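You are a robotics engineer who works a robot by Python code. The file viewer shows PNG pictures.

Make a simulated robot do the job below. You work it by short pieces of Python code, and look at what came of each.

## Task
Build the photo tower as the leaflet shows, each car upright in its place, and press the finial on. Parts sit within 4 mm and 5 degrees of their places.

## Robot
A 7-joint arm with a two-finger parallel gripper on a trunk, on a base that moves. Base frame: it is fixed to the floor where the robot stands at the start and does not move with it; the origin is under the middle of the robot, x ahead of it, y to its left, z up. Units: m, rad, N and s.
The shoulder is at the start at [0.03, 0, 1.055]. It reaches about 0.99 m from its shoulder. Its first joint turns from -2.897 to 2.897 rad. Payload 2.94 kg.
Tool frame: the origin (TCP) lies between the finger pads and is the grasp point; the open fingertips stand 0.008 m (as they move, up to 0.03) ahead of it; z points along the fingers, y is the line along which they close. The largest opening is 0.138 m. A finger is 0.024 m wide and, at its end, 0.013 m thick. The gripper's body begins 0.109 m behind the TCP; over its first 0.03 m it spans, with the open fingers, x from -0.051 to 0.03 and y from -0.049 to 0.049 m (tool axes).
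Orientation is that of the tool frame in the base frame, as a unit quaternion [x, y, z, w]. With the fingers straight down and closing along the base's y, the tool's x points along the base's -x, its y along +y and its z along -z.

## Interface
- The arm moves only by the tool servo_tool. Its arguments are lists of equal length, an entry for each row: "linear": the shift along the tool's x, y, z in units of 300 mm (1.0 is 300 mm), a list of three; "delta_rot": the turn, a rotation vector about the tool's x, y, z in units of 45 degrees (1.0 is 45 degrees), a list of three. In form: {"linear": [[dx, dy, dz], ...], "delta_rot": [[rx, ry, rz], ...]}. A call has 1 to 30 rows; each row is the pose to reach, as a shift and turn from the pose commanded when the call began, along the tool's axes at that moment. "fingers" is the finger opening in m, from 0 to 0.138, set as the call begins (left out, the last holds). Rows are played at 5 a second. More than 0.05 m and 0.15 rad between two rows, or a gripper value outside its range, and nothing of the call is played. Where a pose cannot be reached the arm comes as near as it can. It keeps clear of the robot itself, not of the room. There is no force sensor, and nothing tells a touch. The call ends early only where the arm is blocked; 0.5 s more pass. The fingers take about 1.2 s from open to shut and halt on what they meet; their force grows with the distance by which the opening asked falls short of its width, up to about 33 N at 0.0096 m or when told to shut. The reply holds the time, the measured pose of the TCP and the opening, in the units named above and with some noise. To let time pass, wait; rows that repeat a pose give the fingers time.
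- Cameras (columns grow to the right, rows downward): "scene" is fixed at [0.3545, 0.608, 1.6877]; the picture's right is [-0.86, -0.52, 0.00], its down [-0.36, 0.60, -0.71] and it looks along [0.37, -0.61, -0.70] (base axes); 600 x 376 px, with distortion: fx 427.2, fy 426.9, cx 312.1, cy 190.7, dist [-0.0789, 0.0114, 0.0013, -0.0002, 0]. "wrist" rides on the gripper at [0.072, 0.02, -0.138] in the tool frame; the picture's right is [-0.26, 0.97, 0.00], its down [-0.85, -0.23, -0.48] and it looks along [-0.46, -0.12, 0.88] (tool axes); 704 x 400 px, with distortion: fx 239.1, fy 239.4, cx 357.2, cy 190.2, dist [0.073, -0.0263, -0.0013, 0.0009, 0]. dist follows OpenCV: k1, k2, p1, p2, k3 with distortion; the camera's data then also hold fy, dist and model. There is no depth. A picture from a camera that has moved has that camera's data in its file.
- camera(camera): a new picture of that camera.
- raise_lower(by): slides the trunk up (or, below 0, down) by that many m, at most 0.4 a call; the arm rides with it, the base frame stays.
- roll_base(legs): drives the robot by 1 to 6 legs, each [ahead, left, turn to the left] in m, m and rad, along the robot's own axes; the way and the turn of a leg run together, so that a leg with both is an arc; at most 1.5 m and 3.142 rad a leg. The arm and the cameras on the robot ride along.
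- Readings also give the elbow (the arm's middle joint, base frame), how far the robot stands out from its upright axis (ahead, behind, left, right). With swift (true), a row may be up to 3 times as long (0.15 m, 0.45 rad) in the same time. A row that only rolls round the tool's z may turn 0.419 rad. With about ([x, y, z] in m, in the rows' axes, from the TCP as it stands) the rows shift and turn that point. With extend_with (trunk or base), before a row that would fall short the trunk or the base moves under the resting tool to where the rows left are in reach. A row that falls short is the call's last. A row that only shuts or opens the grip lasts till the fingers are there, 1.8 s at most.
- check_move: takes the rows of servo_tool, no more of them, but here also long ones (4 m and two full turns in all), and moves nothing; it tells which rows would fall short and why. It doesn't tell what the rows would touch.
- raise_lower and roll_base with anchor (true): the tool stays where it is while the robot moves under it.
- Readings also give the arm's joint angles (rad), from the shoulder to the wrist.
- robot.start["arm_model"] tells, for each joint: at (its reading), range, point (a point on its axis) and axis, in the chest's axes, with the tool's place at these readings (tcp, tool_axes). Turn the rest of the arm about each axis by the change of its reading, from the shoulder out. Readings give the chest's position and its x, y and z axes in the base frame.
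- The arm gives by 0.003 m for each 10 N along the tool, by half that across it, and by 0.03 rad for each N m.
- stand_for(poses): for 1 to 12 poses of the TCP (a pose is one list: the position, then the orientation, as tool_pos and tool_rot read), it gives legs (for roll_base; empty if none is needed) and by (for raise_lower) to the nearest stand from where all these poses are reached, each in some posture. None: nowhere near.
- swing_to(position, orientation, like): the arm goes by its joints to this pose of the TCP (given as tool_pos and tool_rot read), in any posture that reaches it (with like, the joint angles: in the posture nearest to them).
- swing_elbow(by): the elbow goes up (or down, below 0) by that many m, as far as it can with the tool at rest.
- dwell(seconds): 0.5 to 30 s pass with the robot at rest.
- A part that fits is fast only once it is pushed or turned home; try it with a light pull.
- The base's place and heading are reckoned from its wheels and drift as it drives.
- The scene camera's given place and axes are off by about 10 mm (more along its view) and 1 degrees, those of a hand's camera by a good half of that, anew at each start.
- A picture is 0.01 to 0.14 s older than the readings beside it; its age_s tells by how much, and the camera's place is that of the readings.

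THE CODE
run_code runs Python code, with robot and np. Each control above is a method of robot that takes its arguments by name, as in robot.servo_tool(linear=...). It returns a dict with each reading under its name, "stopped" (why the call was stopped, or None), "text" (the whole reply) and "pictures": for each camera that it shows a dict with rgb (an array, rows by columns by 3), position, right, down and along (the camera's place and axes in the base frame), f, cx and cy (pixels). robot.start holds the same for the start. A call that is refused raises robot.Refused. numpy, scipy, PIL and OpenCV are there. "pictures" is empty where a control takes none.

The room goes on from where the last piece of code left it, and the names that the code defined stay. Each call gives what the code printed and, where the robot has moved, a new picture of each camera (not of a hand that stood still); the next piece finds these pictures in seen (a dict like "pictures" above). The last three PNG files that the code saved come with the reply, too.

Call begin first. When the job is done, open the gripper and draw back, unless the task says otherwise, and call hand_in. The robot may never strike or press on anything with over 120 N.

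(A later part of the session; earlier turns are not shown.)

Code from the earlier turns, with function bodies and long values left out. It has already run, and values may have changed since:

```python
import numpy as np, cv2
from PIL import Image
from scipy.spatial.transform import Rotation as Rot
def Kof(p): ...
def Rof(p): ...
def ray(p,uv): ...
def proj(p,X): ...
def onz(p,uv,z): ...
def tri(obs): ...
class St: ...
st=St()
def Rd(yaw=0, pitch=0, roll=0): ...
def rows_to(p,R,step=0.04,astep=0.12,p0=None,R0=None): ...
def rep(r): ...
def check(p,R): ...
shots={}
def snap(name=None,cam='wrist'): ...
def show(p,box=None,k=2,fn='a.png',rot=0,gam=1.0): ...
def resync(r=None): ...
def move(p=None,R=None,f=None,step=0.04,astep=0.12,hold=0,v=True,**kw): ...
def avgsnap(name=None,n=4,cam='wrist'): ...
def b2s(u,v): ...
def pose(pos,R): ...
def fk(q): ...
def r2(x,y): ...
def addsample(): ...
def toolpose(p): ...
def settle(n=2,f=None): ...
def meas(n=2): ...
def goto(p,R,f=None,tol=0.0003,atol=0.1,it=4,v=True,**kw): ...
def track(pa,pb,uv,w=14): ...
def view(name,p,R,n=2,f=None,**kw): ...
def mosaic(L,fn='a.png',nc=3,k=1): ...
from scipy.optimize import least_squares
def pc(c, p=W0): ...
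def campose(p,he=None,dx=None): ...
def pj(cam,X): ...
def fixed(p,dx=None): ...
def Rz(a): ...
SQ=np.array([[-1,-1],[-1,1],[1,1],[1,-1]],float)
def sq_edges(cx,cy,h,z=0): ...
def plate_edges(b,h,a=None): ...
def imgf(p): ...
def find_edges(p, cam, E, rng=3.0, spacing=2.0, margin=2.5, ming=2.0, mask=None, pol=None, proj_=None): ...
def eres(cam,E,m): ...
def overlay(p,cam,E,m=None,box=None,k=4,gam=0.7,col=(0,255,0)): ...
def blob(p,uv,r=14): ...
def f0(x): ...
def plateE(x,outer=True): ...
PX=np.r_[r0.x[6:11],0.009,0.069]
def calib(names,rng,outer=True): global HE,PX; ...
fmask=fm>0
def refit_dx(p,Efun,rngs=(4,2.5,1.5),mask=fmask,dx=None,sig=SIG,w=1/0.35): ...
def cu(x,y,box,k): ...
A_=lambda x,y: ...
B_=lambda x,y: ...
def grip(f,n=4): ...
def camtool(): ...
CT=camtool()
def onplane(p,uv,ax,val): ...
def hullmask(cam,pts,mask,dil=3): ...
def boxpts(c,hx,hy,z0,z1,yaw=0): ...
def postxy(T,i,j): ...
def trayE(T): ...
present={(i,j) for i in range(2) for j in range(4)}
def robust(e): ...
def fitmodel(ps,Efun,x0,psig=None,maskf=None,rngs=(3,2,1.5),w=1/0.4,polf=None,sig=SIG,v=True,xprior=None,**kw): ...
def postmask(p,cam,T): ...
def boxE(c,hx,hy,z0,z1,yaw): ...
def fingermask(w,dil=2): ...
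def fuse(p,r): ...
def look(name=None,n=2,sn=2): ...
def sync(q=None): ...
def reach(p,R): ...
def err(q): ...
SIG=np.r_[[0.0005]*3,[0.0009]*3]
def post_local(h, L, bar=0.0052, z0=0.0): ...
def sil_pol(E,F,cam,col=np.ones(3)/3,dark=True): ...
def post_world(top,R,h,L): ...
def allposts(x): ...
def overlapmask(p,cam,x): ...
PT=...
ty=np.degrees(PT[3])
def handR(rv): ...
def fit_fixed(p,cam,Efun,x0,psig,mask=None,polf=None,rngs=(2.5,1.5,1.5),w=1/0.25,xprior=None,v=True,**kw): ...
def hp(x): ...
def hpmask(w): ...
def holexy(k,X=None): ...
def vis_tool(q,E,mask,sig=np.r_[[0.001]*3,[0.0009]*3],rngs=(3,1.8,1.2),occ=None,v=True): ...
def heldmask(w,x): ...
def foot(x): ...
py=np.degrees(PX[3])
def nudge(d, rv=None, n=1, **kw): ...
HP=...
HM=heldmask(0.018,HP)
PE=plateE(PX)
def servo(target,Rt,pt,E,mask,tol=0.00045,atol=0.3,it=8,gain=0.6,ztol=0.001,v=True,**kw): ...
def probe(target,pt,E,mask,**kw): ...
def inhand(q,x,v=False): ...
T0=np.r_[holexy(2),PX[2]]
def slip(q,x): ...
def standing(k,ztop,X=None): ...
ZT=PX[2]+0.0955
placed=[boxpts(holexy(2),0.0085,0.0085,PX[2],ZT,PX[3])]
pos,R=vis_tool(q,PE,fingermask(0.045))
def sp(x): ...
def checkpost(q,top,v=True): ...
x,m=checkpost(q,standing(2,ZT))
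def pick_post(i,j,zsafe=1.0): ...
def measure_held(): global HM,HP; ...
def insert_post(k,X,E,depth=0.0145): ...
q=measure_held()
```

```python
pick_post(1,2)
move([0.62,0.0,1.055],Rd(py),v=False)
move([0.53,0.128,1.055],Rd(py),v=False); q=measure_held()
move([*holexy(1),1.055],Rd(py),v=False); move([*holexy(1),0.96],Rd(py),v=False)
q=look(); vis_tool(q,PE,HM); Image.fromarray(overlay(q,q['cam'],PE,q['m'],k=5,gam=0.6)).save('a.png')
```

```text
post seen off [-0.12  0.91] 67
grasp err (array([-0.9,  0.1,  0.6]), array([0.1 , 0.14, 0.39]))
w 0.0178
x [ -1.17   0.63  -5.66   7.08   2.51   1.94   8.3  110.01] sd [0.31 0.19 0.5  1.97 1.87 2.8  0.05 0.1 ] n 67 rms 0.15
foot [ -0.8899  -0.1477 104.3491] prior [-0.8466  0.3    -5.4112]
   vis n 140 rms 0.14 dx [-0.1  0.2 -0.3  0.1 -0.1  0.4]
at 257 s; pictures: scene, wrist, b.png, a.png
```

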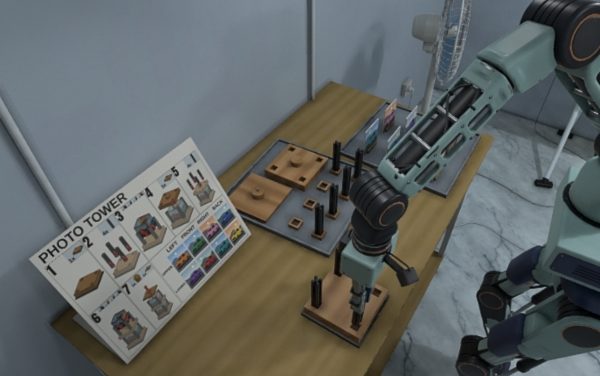

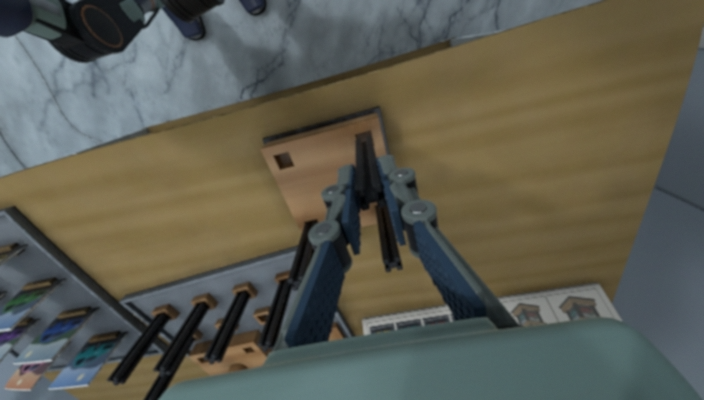

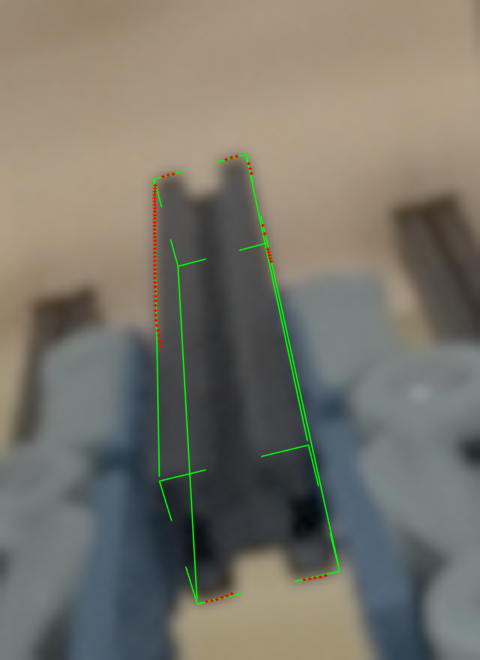

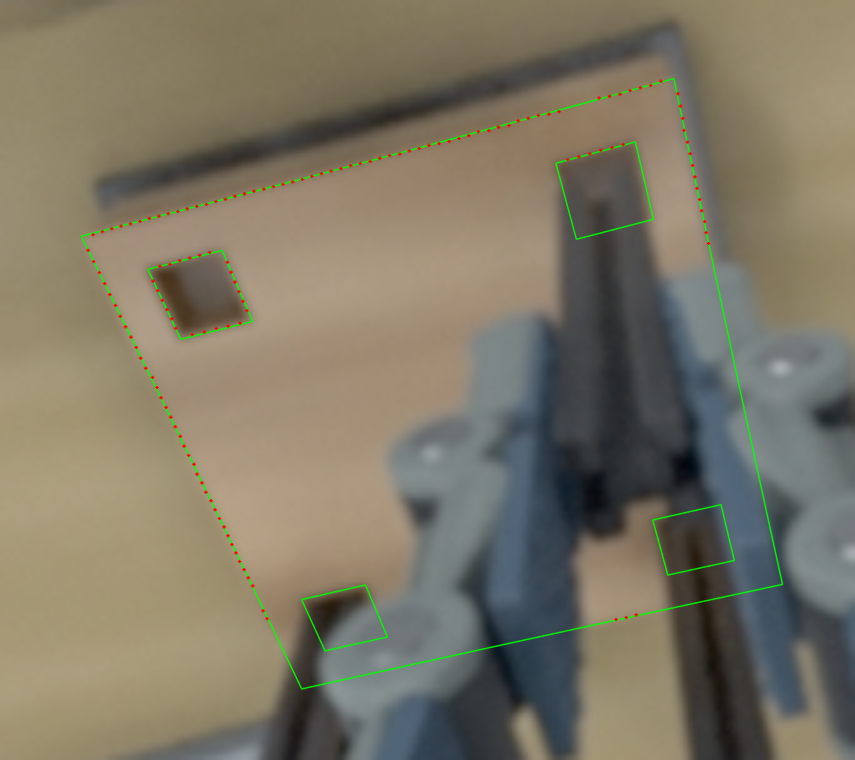

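```python
insert_post(1,PX,PE)
pick_post(1,3)
move([0.62,-0.05,1.055],Rd(py),v=False)
move([0.53,0.128,1.055],Rd(py),v=False); q=measure_held()
move([*holexy(0),1.055],Rd(py),v=False); move([*holexy(0),0.96],Rd(py),v=False)
q=look(); vis_tool(q,PE,HM); Image.fromarray(overlay(q,q['cam'],PE,q['m'],k=5,gam=0.6)).save('a.png')
```

```text
vis n 141 rms 0.15 dx [-0.4 -0.  -0.4 -0.  -0.1  0.2]
   vis n 142 rms 0.14 dx [-0.3  0.  -0.1 -0.1 -0.1  0.9]
  it 0 miss [1.   0.91 7.85] [-0.16  0.1   0.27]
  it 1 miss [-0.41  0.09 -0.63] [-0.13  0.03  0.3 ]
   vis n 136 rms 0.16 dx [-0.5 -0.  -0.4 -0.1  0.1  0.9]
  it 0 miss [-0.42  0.12  2.57] [-0.13  0.03  0.31]
  it 1 miss [-0.41  0.12  0.42] [-0.18  0.11 -0.21]
  at [-1.25 -0.35  1.29] lag [-0.84 -0.54  1.07] [0.04 0.   0.01] w 0.0178
  at [-0.59 -0.28 -0.4 ] lag [-0.77 -0.74  1.38] [ 0.19 -0.32  0.03] w 0.0178
  at [-0.49 -0.26 -0.5 ] lag [-0.81 -0.83  3.28] [ 0.25 -0.39  0.03] w 0.0178
slip 0.1
Traceback (most recent call last):
  File "code42", line 2, in <module>
    insert_post(1,PX,PE)
    ~~~~~~~~~~~^^^^^^^^^
  File "code39", line 32, in insert_post
    assert e[2]<-depth+0.0015 and abs(sl)<1, 'not home'
           ^^^^^^^^^^^^^^^^^^^^^^^^^^^^^^^^
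AssertionError: not home
at 265 s; pictures: scene, wrist
```

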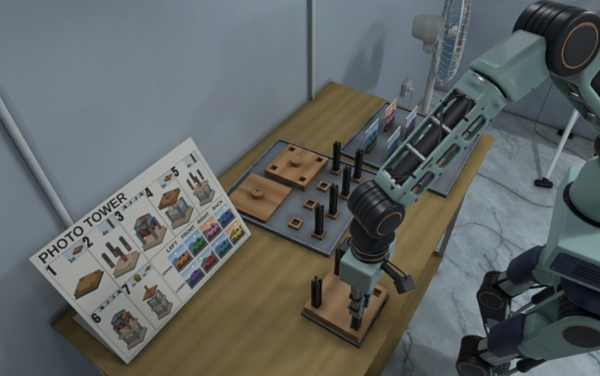

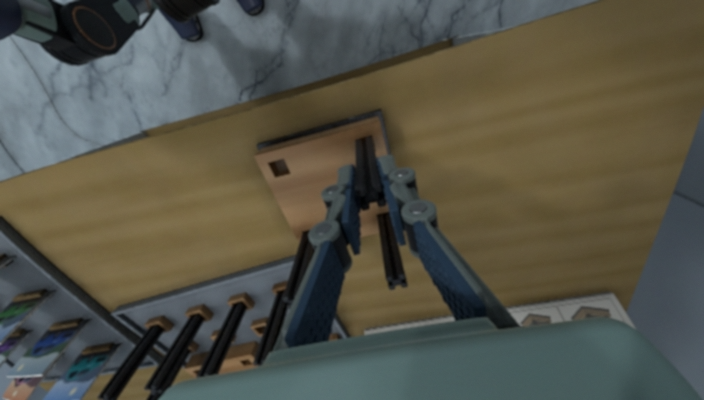

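```python
def enter(T0,Rt,pt,E,mask,zin=-0.002,tries=5,tol=0.0004,h=0.0015,lagmax=0.0022,**kw):
    for t in range(tries):
        q,e=servo(T0+[0,0,h],Rt,pt,E,mask,it=10,tol=tol,**kw)
        for i in range(8):
            corr=-0.5*e[:2] if e[2]>-0.0012 else np.zeros(2)
            nudge([*corr,-0.0013]); q,e=probe(T0,pt,E,mask,**kw); lag=(q['V'][0]-st.p)[2]
            if e[2]<zin: return q,e
            if lag>lagmax: break
        print(' stuck, lift'); nudge([0,0,lag+0.002-e[2]])
    raise RuntimeError('no entry')
def insert_post(k,X,E,depth=0.0145,approach=True):
    Rt=Rd(np.degrees(X[3])); T0=np.r_[holexy(k,X)+[0.00025,0],X[2]]
    if approach:
        q=look(n=1); st.p,st.R=vis_tool(q,E,HM)
        move(T0+[0,0,0.012]-Rt.apply(foot(HP)),Rt,v=False)
        q,e=servo(T0+[0,0,0.005],Rt,foot(HP),E,HM,tol=0.001,it=3,ztol=0.003)
    q,e=enter(T0,Rt,foot(HP),E,HM)
    for i in range(14):
        nudge([0,0,-0.003 if e[2]>-0.010 else -0.002]); q,e=probe(T0,foot(HP),E,HM); lag=(q['V'][0]-st.p)[2]
        if lag>0.003: break
    sl=slip(q,HP); print('slip',sl)
    assert e[2]<-depth+0.0015 and abs(sl)<1, 'not home'
    nudge([0,0,lag-0.0008]); q,e=probe(T0,foot(HP),E,HM)
    grip(0.045,4); nudge([0,0,0.05],step=0.02); q=look(n=2)
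    placed.append(boxpts(holexy(k,X),0.0085,0.0085,X[2],X[2]+0.0955,X[3]))
    st.p,st.R=vis_tool(q,E,fingermask(0.045)); checkpost(q,np.r_[holexy(k,X),X[2]+0.0955])
nudge([0,0,0.0065])
insert_post(1,PX,PE,approach=False)
```

```text
vis n 129 rms 0.16 dx [ 0.1 -0.  -0.9  0.1 -0.2  0.9]
  it 0 miss [-1.35 -1.65  1.71] [-0.17  0.11 -0.23]
  it 1 miss [-0.68  1.1   0.82] [-0.1   0.08 -0.21]
  it 2 miss [-0.21  0.21 -0.41] [-0.14  0.13 -0.19]
  at [ 0.22 -0.56  0.22] lag [ 0.4  -0.75  0.43] [ 0.05  0.04 -0.02] w 0.0178
  at [-0.15 -0.16 -0.04] lag [ 0.46 -0.53  1.47] [-0.01  0.22 -0.01] w 0.0178
  at [ 0.31 -0.04 -0.47] lag [ 0.97 -0.62  2.34] [ 0.06  0.29 -0.02] w 0.0178
 stuck, lift
   vis n 133 rms 0.15 dx [-0.4  0.1 -0.6  0.1 -0.1  0.2]
  it 0 miss [0.45 0.65 1.39] [-0.15  0.07 -0.2 ]
  it 1 miss [0.37 0.59 0.38] [-0.12  0.11 -0.19]
  it 2 miss [0.37 0.58 0.36] [-0.12  0.1  -0.18]
  it 3 miss [-0.51  0.11  0.25] [-0.15  0.07 -0.16]
  it 4 miss [ 0.16 -0.82  0.06] [-0.13  0.11 -0.22]
  it 5 miss [ 0.13 -0.82  0.1 ] [-0.13  0.11 -0.21]
  it 6 miss [ 0.39  0.6  -0.09] [-0.14  0.02 -0.17]
  it 7 miss [ 0.44  0.64 -0.04] [-0.13  0.02 -0.18]
  it 8 miss [-0.45  0.15  0.06] [-0.17  0.14 -0.21]
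  it 9 miss [-0.72 -0.65  1.11] [-0.16  0.04 -0.15]
  it 10 miss [-0.61 -0.62  0.01] [-0.16  0.11 -0.22]
  at [ 0.17 -0.16  0.53] lag [0.46 0.04 0.32] [ 0.06 -0.01  0.04] w 0.0178
  at [ 0.09 -0.1  -1.6 ] lag [ 0.48  0.06 -0.51] [ 0.04 -0.    0.04] w 0.0178
  at [-0.31 -0.24 -2.29] lag [-0.04 -0.2   0.1 ] [ 0.1  -0.06  0.02] w 0.0178
  at [-0.31 -0.27 -6.8 ] lag [-0.02 -0.14 -1.41] [ 0.05 -0.06  0.02] w 0.0178
  at [ 0.14 -0.34 -9.22] lag [ 0.65 -0.34 -0.82] [0.13 0.06 0.01] w 0.0178
  at [  0.17  -0.31 -12.36] lag [ 0.67 -0.31 -0.97] [ 0.13  0.06 -0.02] w 0.0178
  at [  0.22   0.14 -14.43] lag [ 1.06  0.35 -1.03] [ 0.01  0.25 -0.02] w 0.0178
  at [  0.19   0.09 -14.67] lag [0.54 0.04 0.72] [ 0.15 -0.02  0.  ] w 0.0178
  at [  0.28   0.09 -14.8 ] lag [0.64 0.16 2.6 ] [ 0.09 -0.02 -0.03] w 0.0178
  at [  0.2    0.2  -14.53] lag [0.32 0.03 4.86] [ 0.22 -0.15 -0.  ] w 0.0178
slip -0.16
  at [  0.25   0.14 -14.74] lag [0.49 0.16 0.59] [ 0.11 -0.08  0.02] w 0.0178
   vis n 163 rms 0.16 dx [-0.1 -0.1 -0.  -0.  -0.6  0.6]
post top off [0.3  0.27 0.12] tilt [-0.04  0.01] yaw -0.55 68
at 297 s; pictures: scene, wrist
```

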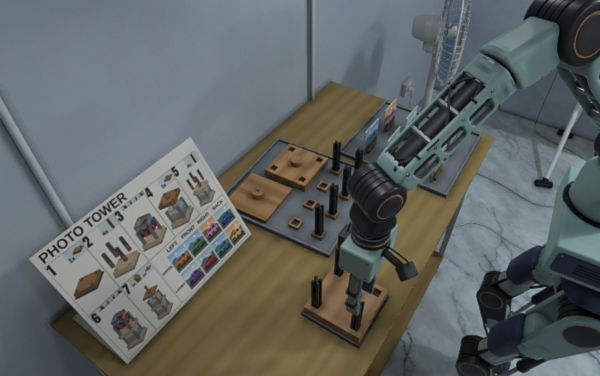

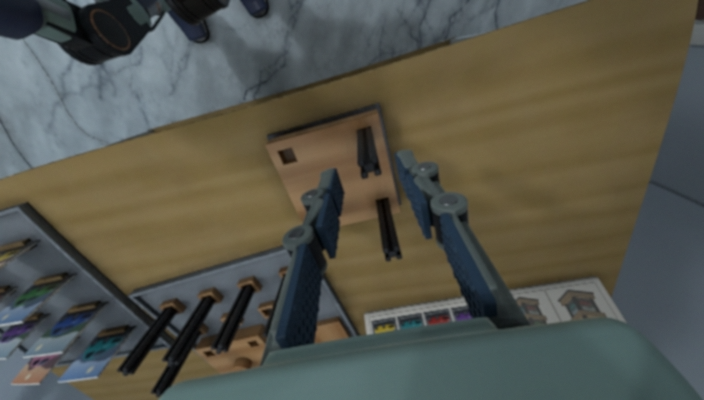

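```python
pick_post(1,3)
move([0.62,-0.05,1.055],Rd(py),v=False)
move([0.53,0.128,1.055],Rd(py),v=False); q=measure_held()
move([*holexy(0),1.055],Rd(py),v=False); move([*holexy(0),0.96],Rd(py),v=False)
q=look(); vis_tool(q,PE,HM); Image.fromarray(overlay(q,q['cam'],PE,q['m'],k=5,gam=0.6)).save('a.png')
```

```text
post seen off [0.66 0.23] 56
grasp err (array([ 0.1, -1.7,  1.3]), array([ 0.09,  0.06, -0.19]))
w 0.0182
x [ -0.69   0.16  -5.29  -9.71   3.16   0.79   8.37 110.01] sd [0.31 0.18 0.5  1.93 1.84 2.77 0.05 0.1 ] n 72 rms 0.14
foot [ -0.3417   1.2287 104.7166] prior [ 0.0791  0.3    -4.7185]
   vis n 113 rms 0.20 dx [-0.4 -0.2  0.4  0.   0.2 -0.4]
at 316 s; pictures: scene, wrist, b.png, a.png
```

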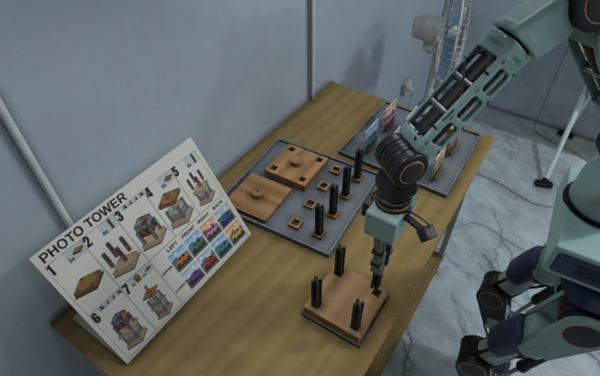

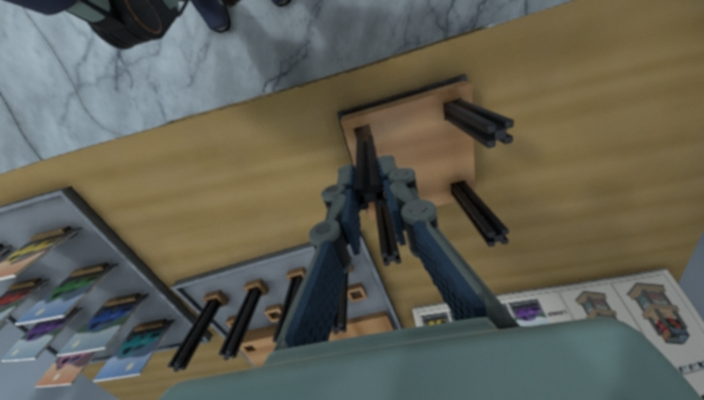

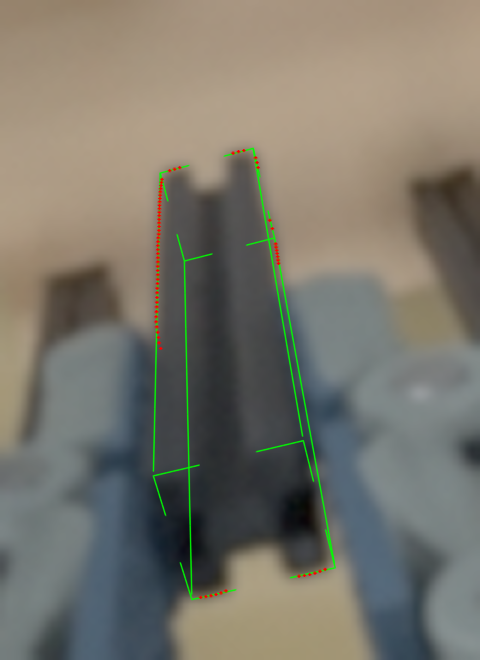

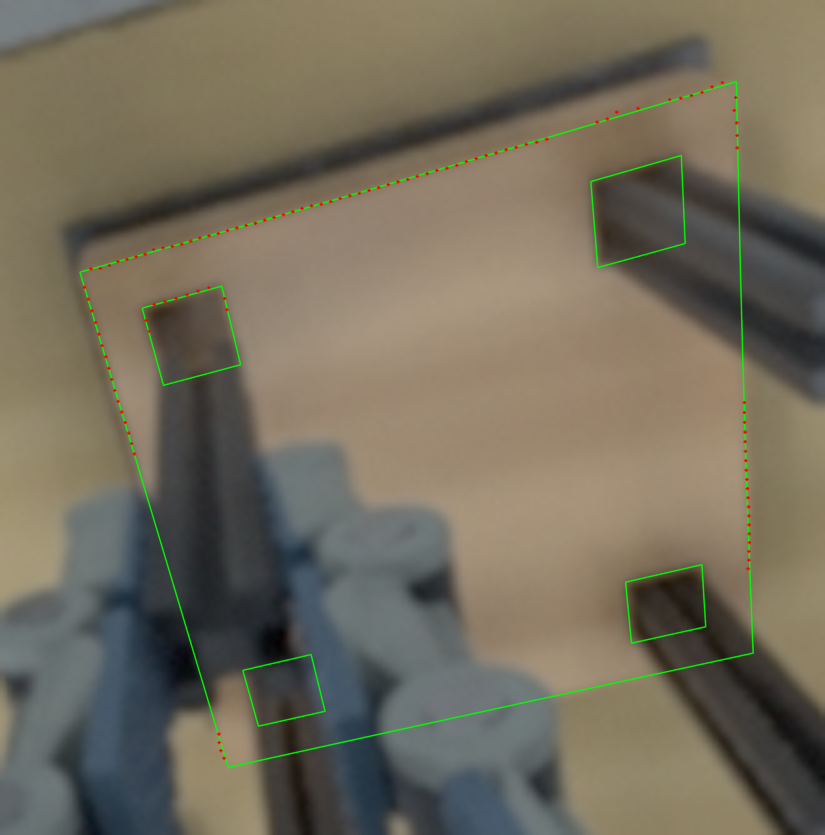

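```python
insert_post(0,PX,PE)
```

```text
vis n 115 rms 0.22 dx [-0.4 -0.2  0.4  0.1  0.2 -0.4]
   vis n 101 rms 0.17 dx [-0.5  0.5  0.4 -0.   0.2  0.4]
  it 0 miss [-0.11 -0.05  6.58] [-0.06 -0.08 -0.09]
  it 1 miss [-0.55 -0.4  -0.24] [-0.12 -0.01 -0.09]
   vis n 108 rms 0.20 dx [-0.1 -0.1  0.2 -0.1  0.2 -0.6]
  it 0 miss [-0.54 -0.4   3.21] [-0.12 -0.01 -0.09]
  it 1 miss [-0.56 -0.47  0.32] [ 0.02 -0.06 -0.09]
  it 2 miss [-0.63 -0.46 -0.4 ] [-0.04 -0.06 -0.12]
  it 3 miss [-0.57 -0.44 -0.5 ] [-0.04 -0.06 -0.11]
  it 4 miss [-0.21  0.95  0.24] [-0.04 -0.1  -0.11]
  it 5 miss [-0.51 -0.5   0.34] [ 0.   -0.09 -0.13]
  it 6 miss [-0.5  -0.47  0.17] [-0.03 -0.05 -0.08]
  it 7 miss [0.39 0.13 0.17] [-0.13 -0.03 -0.08]
  at [-0.56 -0.48 -0.54] lag [-0.79 -0.79 -0.91] [ 0.13 -0.02 -0.03] w 0.0182
  at [-0.5  -0.47 -1.59] lag [-1.07 -0.9  -0.66] [ 0.07 -0.05 -0.04] w 0.0182
  at [-0.55 -0.39 -3.79] lag [-1.09 -0.85 -1.56] [ 0.09 -0.04 -0.08] w 0.0182
  at [-0.15 -0.3  -5.94] lag [-0.6  -1.15 -0.72] [0.3  0.01 0.02] w 0.0182
  at [-0.24 -0.3  -8.22] lag [-0.66 -0.95  0.01] [ 0.19  0.03 -0.05] w 0.0182
  at [ -0.24  -0.27 -10.87] lag [-0.86 -0.76  0.36] [ 0.1  -0.08 -0.08] w 0.0182
  at [ -0.18  -0.28 -13.23] lag [-0.72 -0.82 -0.  ] [ 0.13 -0.04 -0.06] w 0.0182
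  at [ -0.34   0.19 -13.94] lag [-0.68 -0.07  1.3 ] [-0.02  0.07 -0.06] w 0.0182
  at [ -0.29   0.2  -14.02] lag [-0.73 -0.04  3.22] [-0.03  0.02 -0.04] w 0.0182
slip -0.14
  at [ -0.31   0.21 -13.97] lag [-0.73 -0.1   0.84] [ 0.    0.03 -0.08] w 0.0182
   vis n 113 rms 0.24 dx [-0.4 -0.3 -0.2  0.   0.1 -0.8]
post top off [ 0.28  0.24 -0.06] tilt [-0.13 -0.09] yaw -0.26 67
at 339 s; pictures: scene, wrist
```

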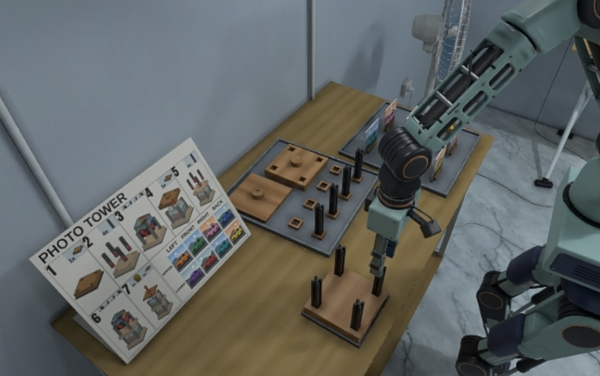

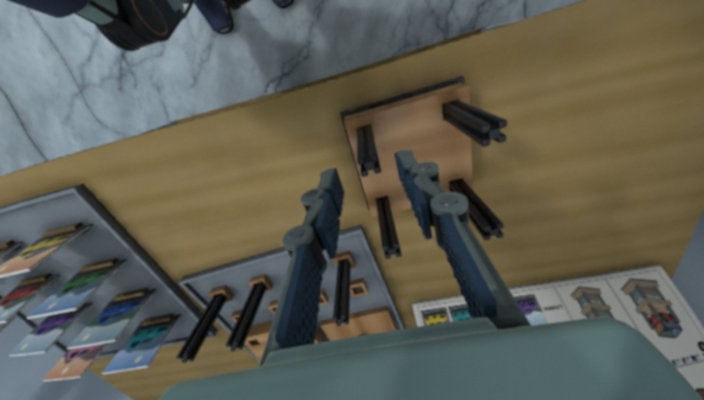

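```python
move([*st.p[:2],1.02],v=False)
move([0.54,0.128,1.02],Rd(0),f=0.138,v=False); look('tw0',3)
move([0.55,-0.40,1.0],Rd(0),v=False); sync(); 
move([0.56,-0.47,0.96],Rd(0),v=False); look('k0',3)
move([0.68,-0.47,0.96],Rd(0),v=False); look('k1',3)
move([0.62,-0.44,0.96],Rd(-90),v=False); look('k2',3)
move([0.62,-0.47,0.96],Rd(0),v=False);move([0.62,-0.50,0.96],Rd(90),v=False); look('k3',3); print(st.last['joint angles'])
mosaic([shots[k] for k in ('k0','k1','k2','k3')],nc=2,k=1.3)
show(shots['tw0'],(240,0,480,240),k=5,gam=0.6,fn='b.png')
```

```text
[0.888, 0.843, 0.56, 1.466, -0.499, 0.977, -1.756]
at 359 s; pictures: scene, wrist, a.png, b.png
```

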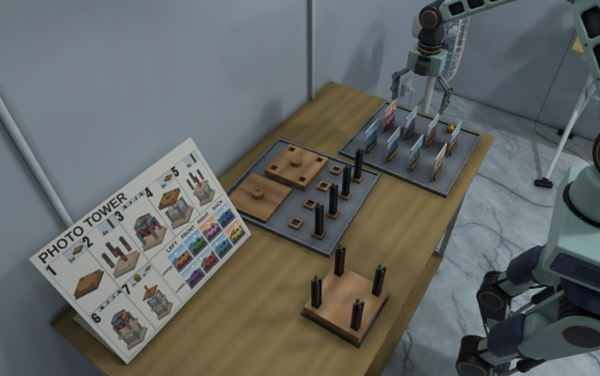

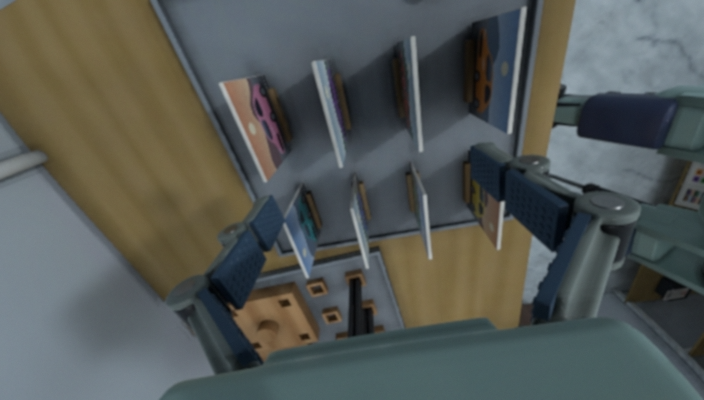

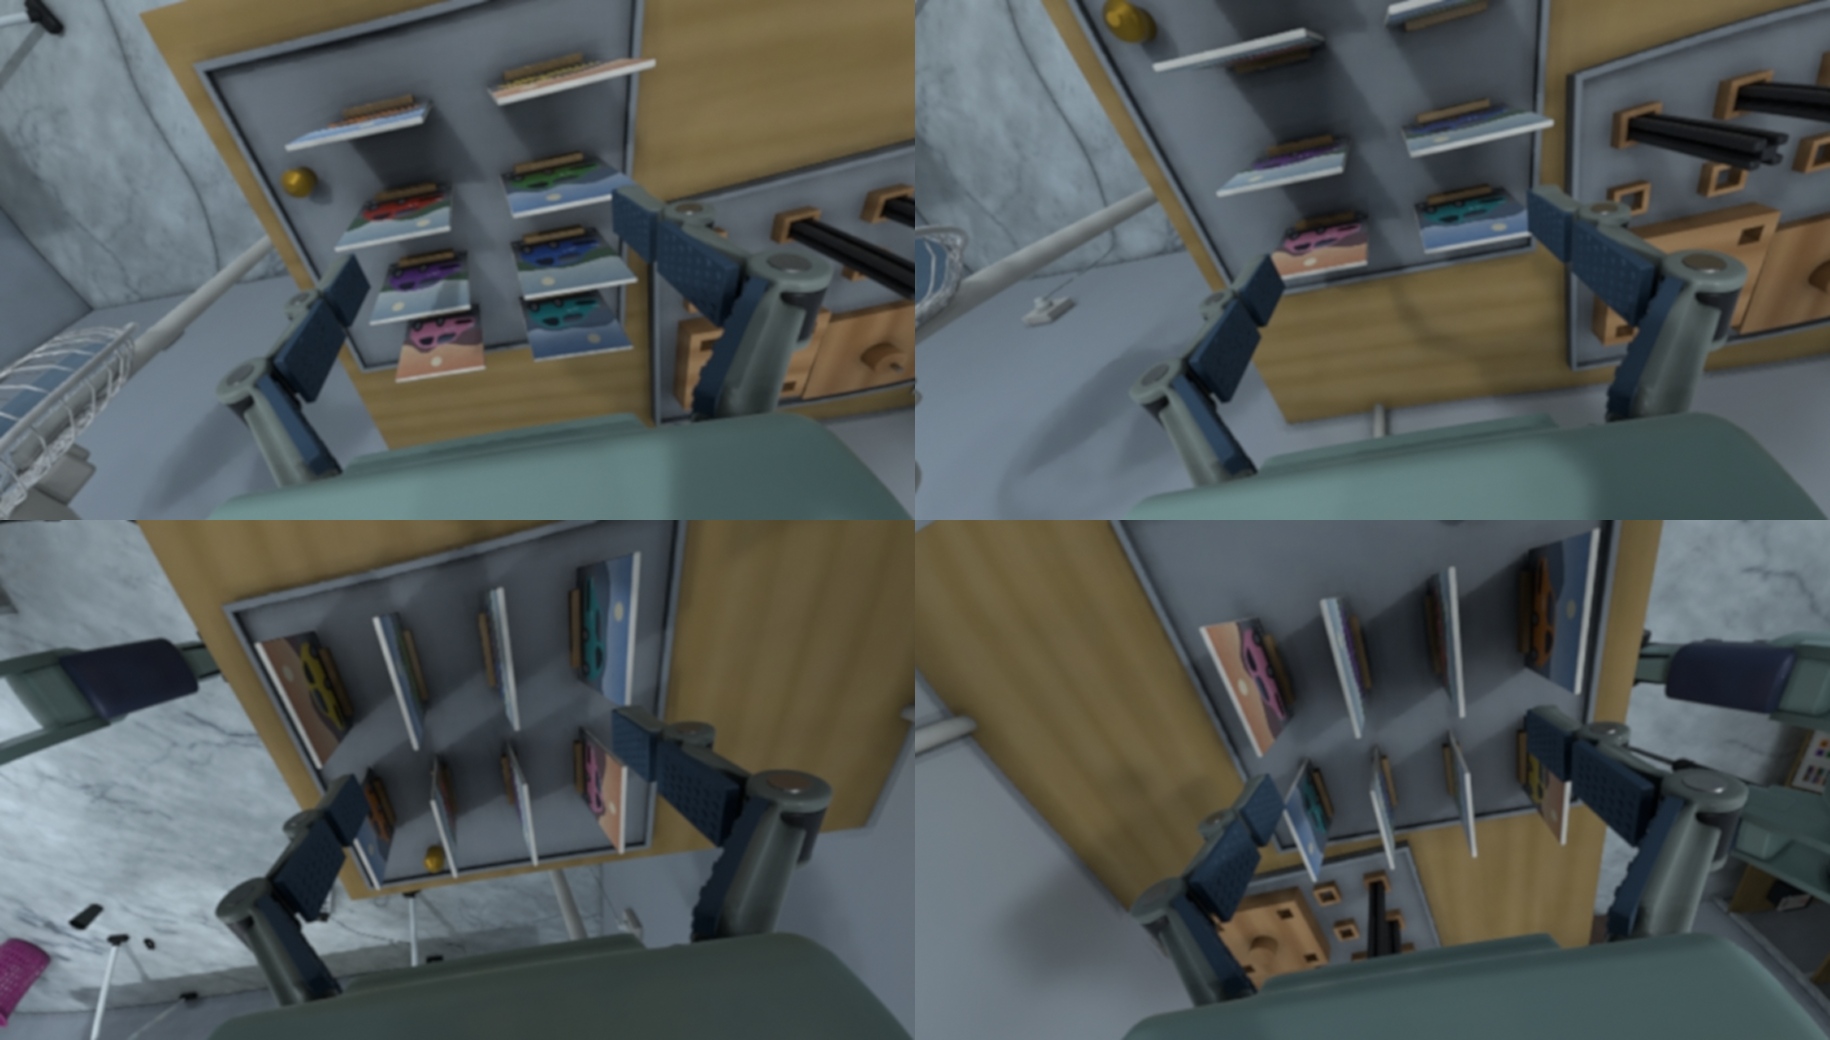

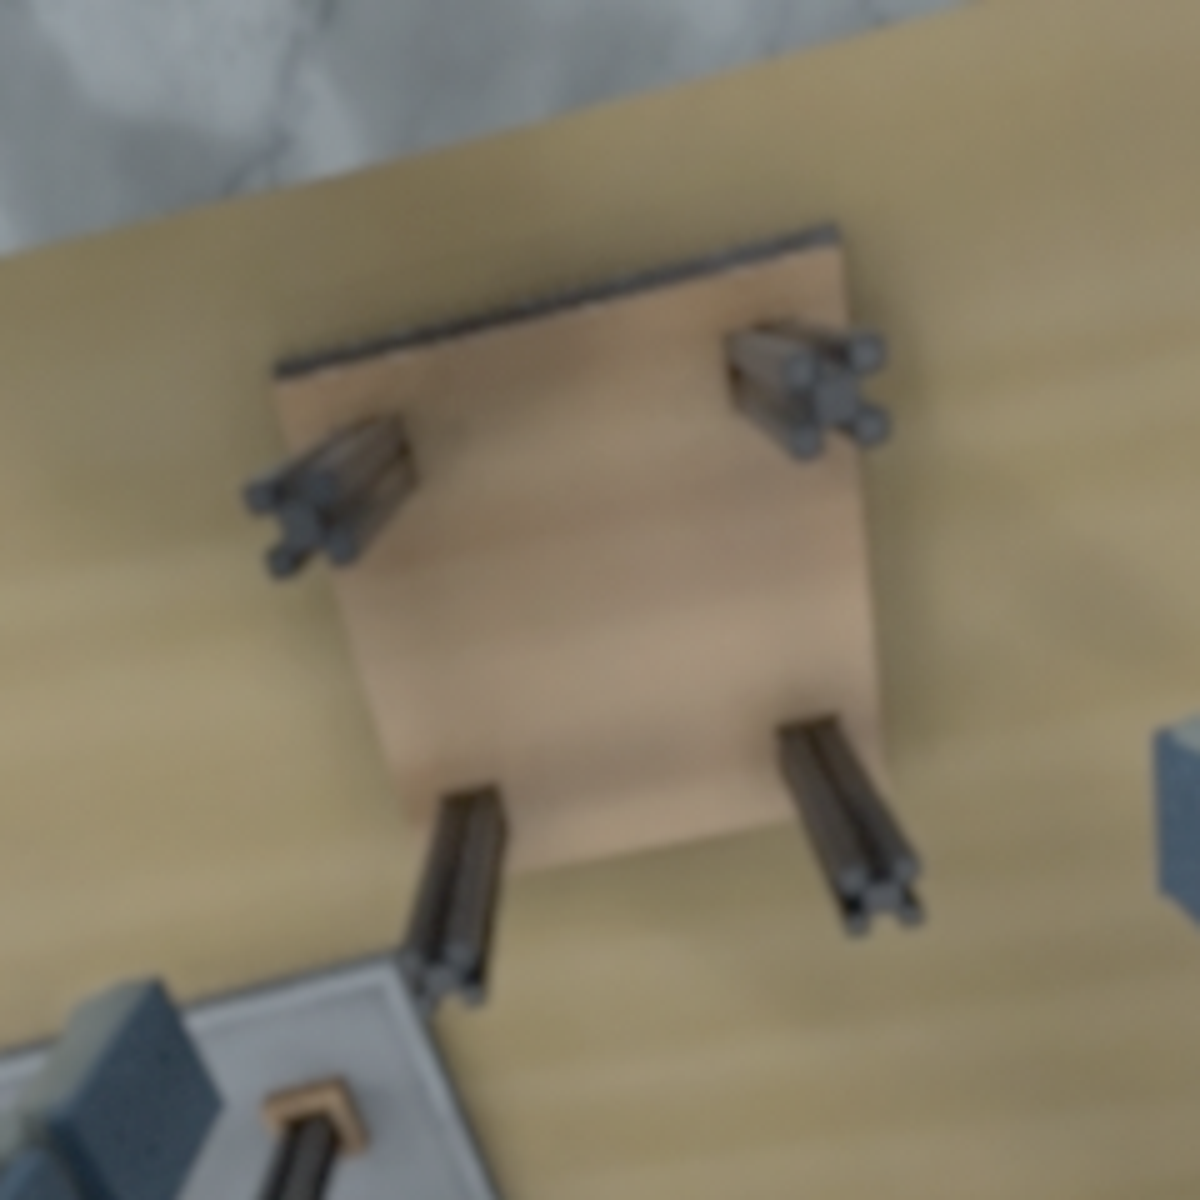

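```python
k0,k1,k2,k3=[fixed(shots[k]) for k in ('k0','k1','k2','k3')]
def mk(x,y):
    p=[k0,k1,k2,k3][(x>915)+2*(y>520)]; return (p,((x%915+0.5)/1.3-0.5,(y%520+0.5)/1.3-0.5))
C0={}
for nm,a,b in [('purple',[(371,321),(1217,192),(1326,601)],[(470,307),(1343,169),(1361,736)]),('blue',[(523,296),(1410,153),(517,727)],[(636,281),(1552,123),(499,589)]),
               ('red',[(336,248),(1154,68),(1451,569)],[(451,228),(1308,34),(1463,716)]),('yellow',[(497,100),(321,766)],[(655,63),(257,645)]),('pink',[(397,379),(1202,628)],[(484,367),(1262,755)])]:
    A=tri([mk(*u) for u in a]);B=tri([mk(*u) for u in b]); print(nm,A,B,(A[0]+B[0])/2,np.linalg.norm(A[0]-B[0])); C0[nm]=(A[0]+B[0])/2
print('finial',tri([mk(297,182),mk(1128,21),mk(434,858)]))
```

```text
purple (array([ 0.638 , -0.5857,  0.8936]), [0.0008, 0.001, 0.0005]) (array([ 0.644 , -0.4983,  0.8946]), [0.0009, 0.0013, 0.0021]) [ 0.641  -0.542   0.8941] 0.08765006012244045
blue (array([ 0.6482, -0.4521,  0.8905]), [0.0007, 0.0004, 0.0005]) (array([ 0.6526, -0.3646,  0.8957]), [0.0002, 0.0003, 0.0004]) [ 0.6504 -0.4083  0.8931] 0.08779109013367462
red (array([ 0.5645, -0.5822,  0.8931]), [0.0007, 0.001, 0.0004]) (array([ 0.5701, -0.4935,  0.8928]), [0.0007, 0.001, 0.0016]) [ 0.5673 -0.5378  0.8929] 0.08884538454454485
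yellow (array([ 0.4973, -0.4431,  0.8919]), [0.0004, 0.0004]) (array([ 0.5031, -0.3559,  0.8962]), [0.0004, 0.0004]) [ 0.5002 -0.3995  0.894 ] 0.08744078238258556
pink (array([ 0.7155, -0.5909,  0.8915]), [0.0, 0.0]) (array([ 0.7175, -0.5037,  0.8952]), [0.0005, 0.0005]) [ 0.7165 -0.5473  0.8933] 0.08727985632099443
finial (array([ 0.5231, -0.6279,  0.8162]), [0.0008, 0.0002, 0.0008])
at 359 s; pictures: none, as the robot has not moved
```

```python
cn=['yellow','green','blue','teal','orange','red','purple','pink']
cy0=np.radians(-3.3)
init=np.array([np.r_[np.array([0.5002,-0.3995])+Rz(cy0)[:2,:2]@[0.075*(i%4),-0.134*(i//4)],cy0] for i in range(8)])
def rect_edges(hx,hy,z=0):
    c=np.c_[SQ*[hx,hy],np.full(4,z)]; return np.array([(c[i],c[(i+1)%4]) for i in range(4)])
def cardsE(x):
    return np.concatenate([rect_edges(x[1],x[2])@Rz(x[5+3*i]).T+[x[3+3*i],x[4+3*i],x[0]] for i in range(8)])
CX=np.r_[0.8935,0.002,0.044,init.ravel()]
ps=[shots[k] for k in ('k0','k1','k2','k3')]
WH=np.array([1,1,1.])/3
CX,cams,Ms,dx=fitmodel(ps,lambda x,c:cardsE(x),CX,maskf=lambda p,c,x:fmask,polf=lambda x,c:[WH]*32,margin=1.5,rngs=(4,2.5,1.5,1.5),sig=SIG*1.3)
mosaic([overlay(ps[i],cams[i],cardsE(CX),Ms[i],k=3,gam=0.8) for i in (0,1,2,3)],nc=2)
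```

```text
x [ 893.68    1.98   44.58  500.07 -399.04  -56.72  575.08 -403.54  -58.69  650.37 -407.8   -58.13  725.4  -412.13  -58.9   492.14 -534.12  -60.17
  567.05 -538.56  -58.8   642.29 -542.88  -59.52  717.39 -547.35  -58.99] 
sd [0.79 0.01 0.16 0.44 0.45 1.04 0.34 0.43 1.13 0.43 0.42 1.04 0.62 0.45 1.24 0.45 0.44 1.02 0.35 0.44 0.88 0.41 0.46 1.08 0.6  0.5  1.3 ]
  n 706 rms 0.32 [-0.  -0.2  0.5 -0.4  1.1  0.6]
  n 496 rms 0.18 [ 0.2  0.3 -0.3 -0.9  1.2 -0.6]
  n 665 rms 0.18 [-0.2 -0.  -0.2  1.5 -1.4  0.1]
  n 686 rms 0.14 [ 0.  -0.1  0.  -0.7 -0.6 -0.3]
at 359 s; pictures: none, as the robot has not moved
```

View /workdir/runs/start0/a.png

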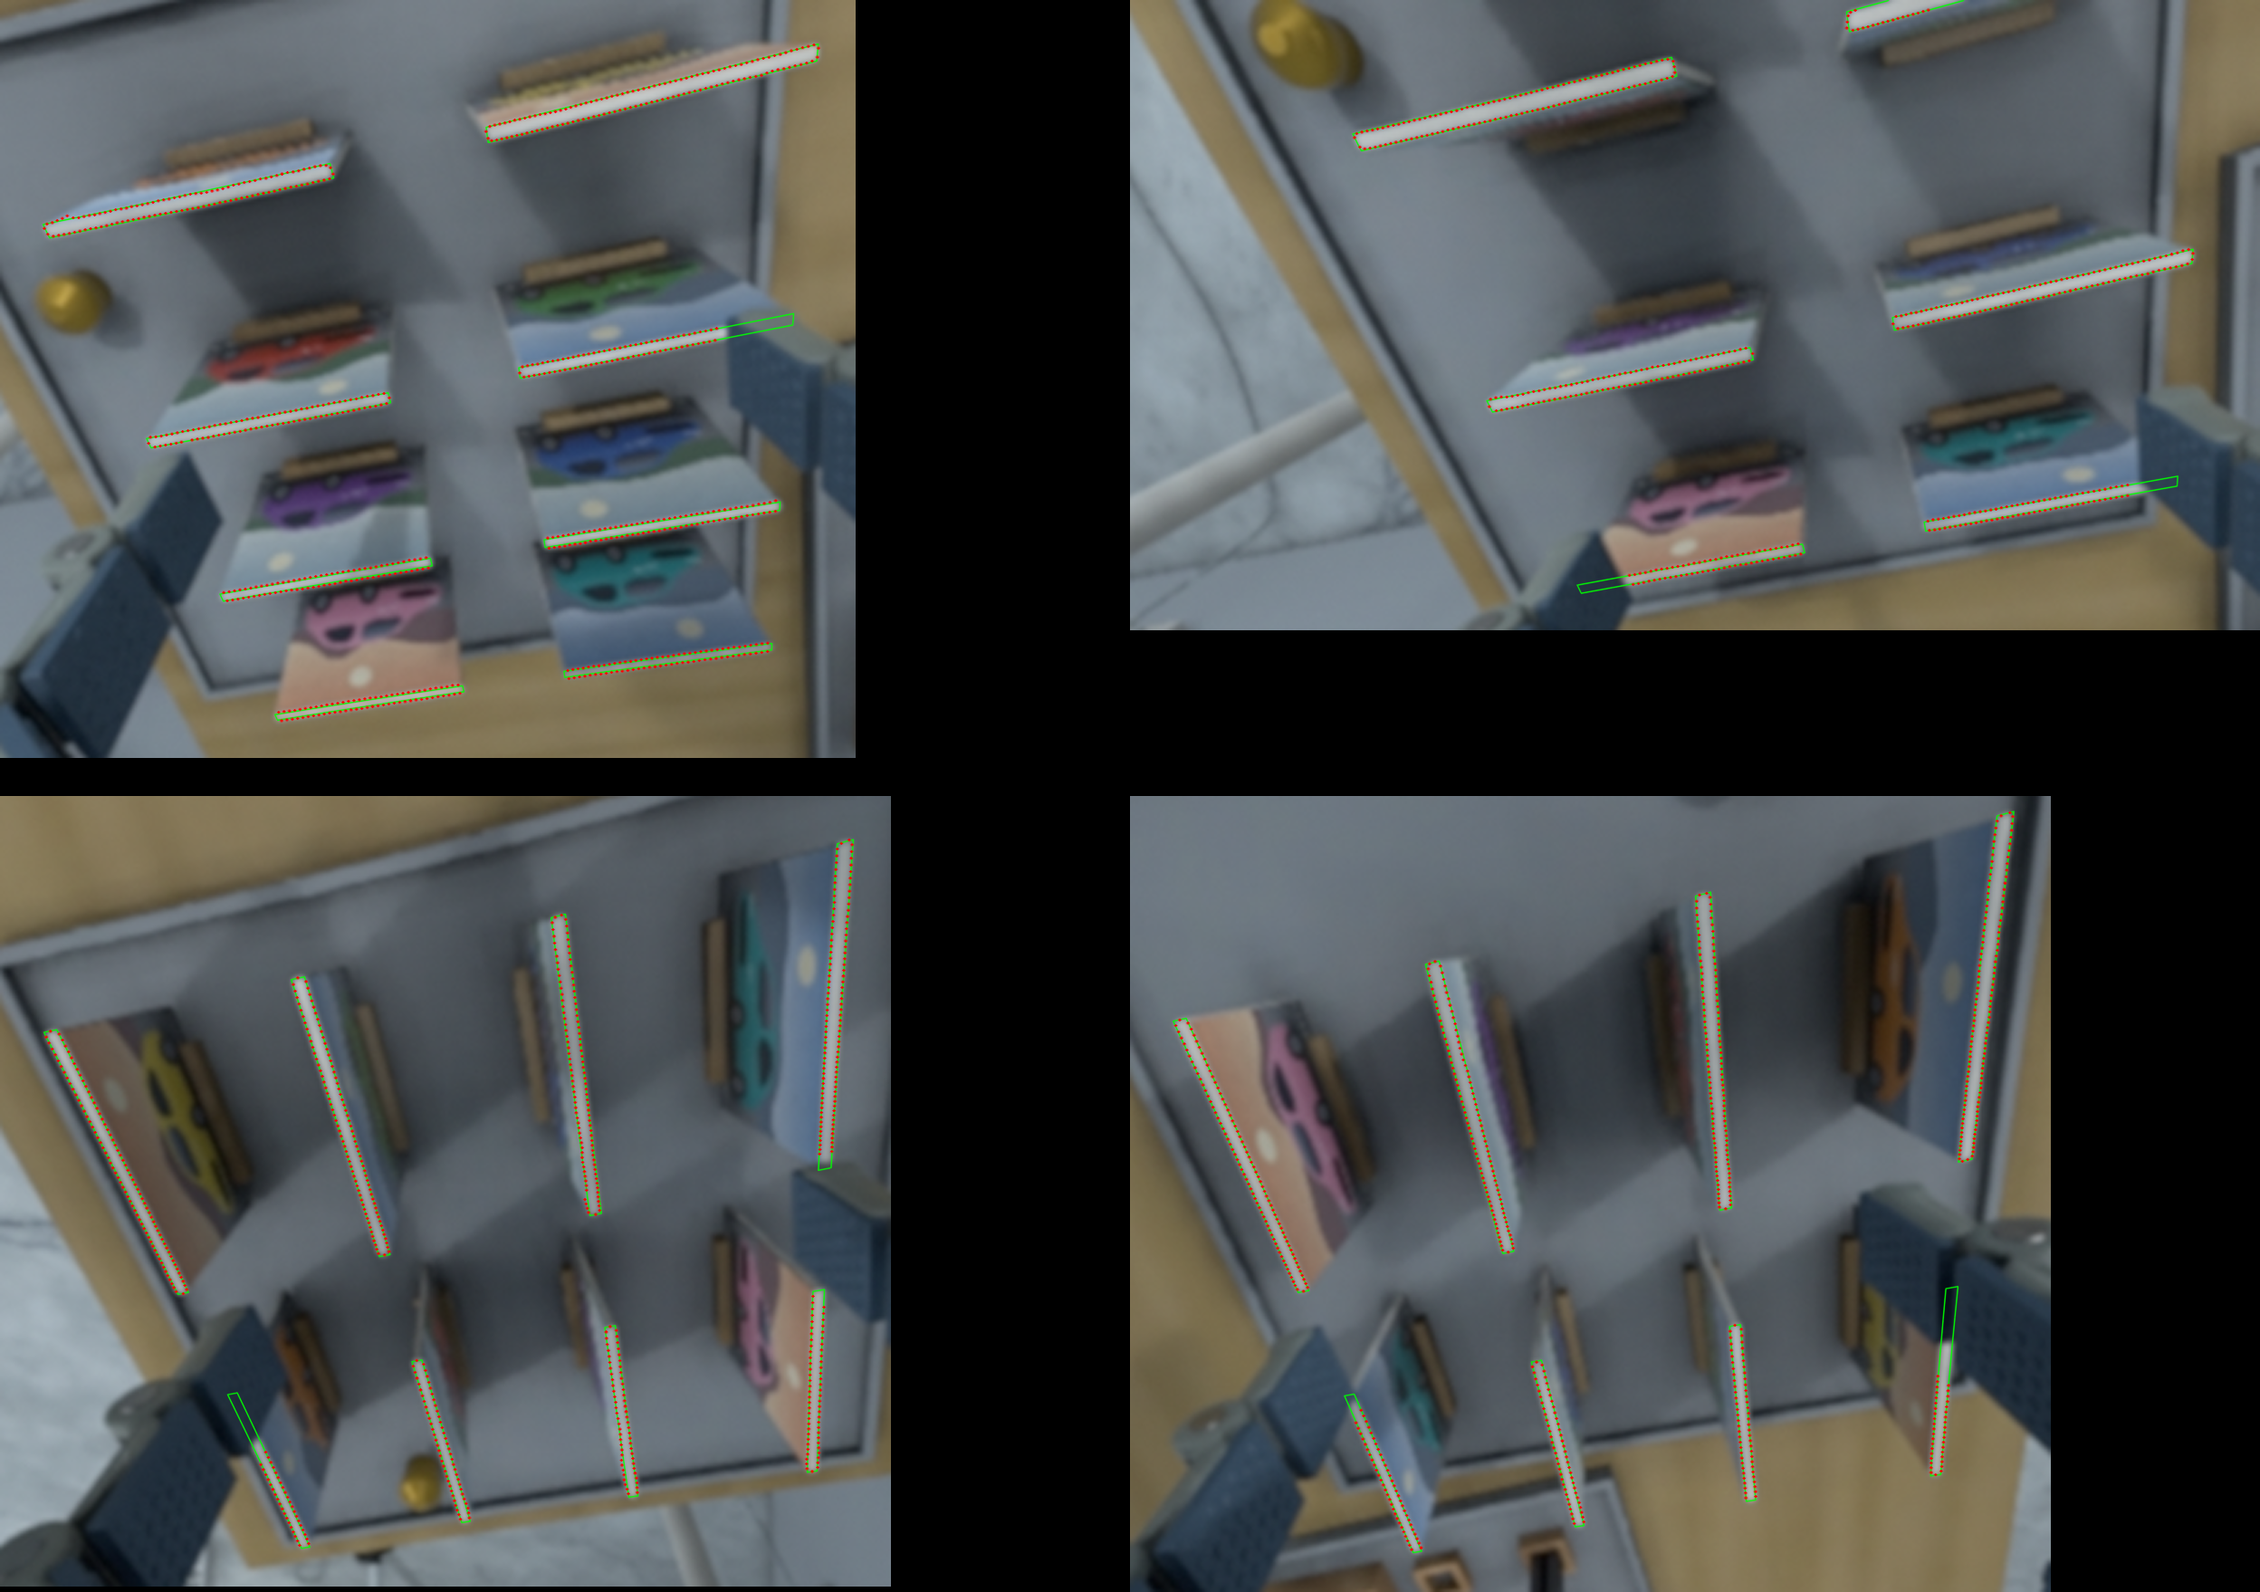

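```python
cards={n:np.array([CX[3+3*i],CX[4+3*i],CX[0],np.radians(-3.38)]) for i,n in enumerate(cn)}
left_cards=set(cn)
def trayCE(): return np.concatenate([rect_edges(CX[1],CX[2])@Rz(cards[n][3]).T+cards[n][:3] for n in left_cards])
def refit_dx(p,Efun,rngs=(4,2.5,1.5),mask=fmask,dx=None,sig=SIG,w=1/0.35,pol=None,margin=2.5):
    dx=np.zeros(6) if dx is None else dx
    for rng in rngs:
        cam=campose(p,None,dx)
        m=find_edges(p,cam,Efun,rng=rng,mask=mask,pol=pol(cam) if callable(pol) else pol,margin=margin)
        def f(d):
            e=eres(campose(p,None,d),Efun,m)*w; return np.r_[robust(e),d/sig]
        dx=least_squares(f,dx,x_scale=0.001).x
    return dx,m
def vis_tool(q,E,mask,sig=np.r_[[0.001]*3,[0.0009]*3],rngs=(3,1.8,1.2),occ=None,v=True,pol=None,margin=2.5,dil=4):
    m0=mask.copy(); cam=campose(q)
    for P_ in (placed if occ is None else occ): m0=hullmask(cam,P_,m0,dil)
    dx,m=refit_dx(q,E,rngs=rngs,mask=m0,sig=sig,pol=pol,margin=margin)
    cam=campose(q,None,dx); e=eres(cam,E,m)
    R=cam[1]@CT[1].T; pos=cam[0]-R@CT[0]; q['V']=(pos,Rot.from_matrix(R)); q['cam']=cam; q['m']=m
    if v: print('   vis n',len(e),'rms %.2f'%np.sqrt(np.mean(e**2)),'dx',np.round(dx*1000,1))
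    return q['V']
def approach_card(n,yaw):
    c=cards[n]; Rg=Rd(yaw+np.degrees(c[3])); E=trayCE(); kw=dict(occ=[],pol=[WH]*len(E),margin=1.5)
    move([*c[:2],0.97],Rg,f=0.03,v=False); sync(); move([*c[:2],0.94],Rg,v=False)
    FMk=fingermask(0.03); pt=np.array([0,0.0003,0])
    q,e=servo(np.r_[c[:2],0.935],Rg,pt,E,FMk,tol=0.001,it=3,ztol=0.003,**kw)
    move(np.r_[c[:2],c[2]]-Rg.apply(pt),Rg,v=False,step=0.02)
    q,e=servo(np.r_[c[:2],c[2]],Rg,pt,E,FMk,tol=0.0007,it=5,ztol=0.0015,**kw)
    pos,R=q['V']; st.cprior=np.r_[R.inv().apply(c[:3]-pos)*[1,0,1]+[0,0.0003,0],0,(R.inv()*Rg).as_rotvec()[1],0]; print('prior',st.cprior*1000)
    return q,E
q,E=approach_card('red',90)
Image.fromarray(overlay(q,q['cam'],E,q['m'],box=(130,0,600,330),k=3,gam=0.7)).save('a.png')
```

```text
vis n 405 rms 0.22 dx [-0.  -0.3 -0.4 -0.9 -0.4 -0.7]
  it 0 miss [1.06 1.17 5.12] [-0.02  0.31  0.07]
  it 1 miss [-0.85  1.67 -0.43] [ 0.14  0.05 -0.26]
  it 2 miss [-0.38  0.79 -0.43] [ 0.18  0.03 -0.26]
   vis n 460 rms 0.22 dx [-0.3 -0.3 -0.5 -1.6 -2.  -0.6]
  it 0 miss [-0.56 -0.1   0.45] [-0.01 -0.04  0.1 ]
prior [-0.1334  0.3     0.4517  0.     -0.0747  0.    ]
at 365 s; pictures: scene, wrist, a.png
```

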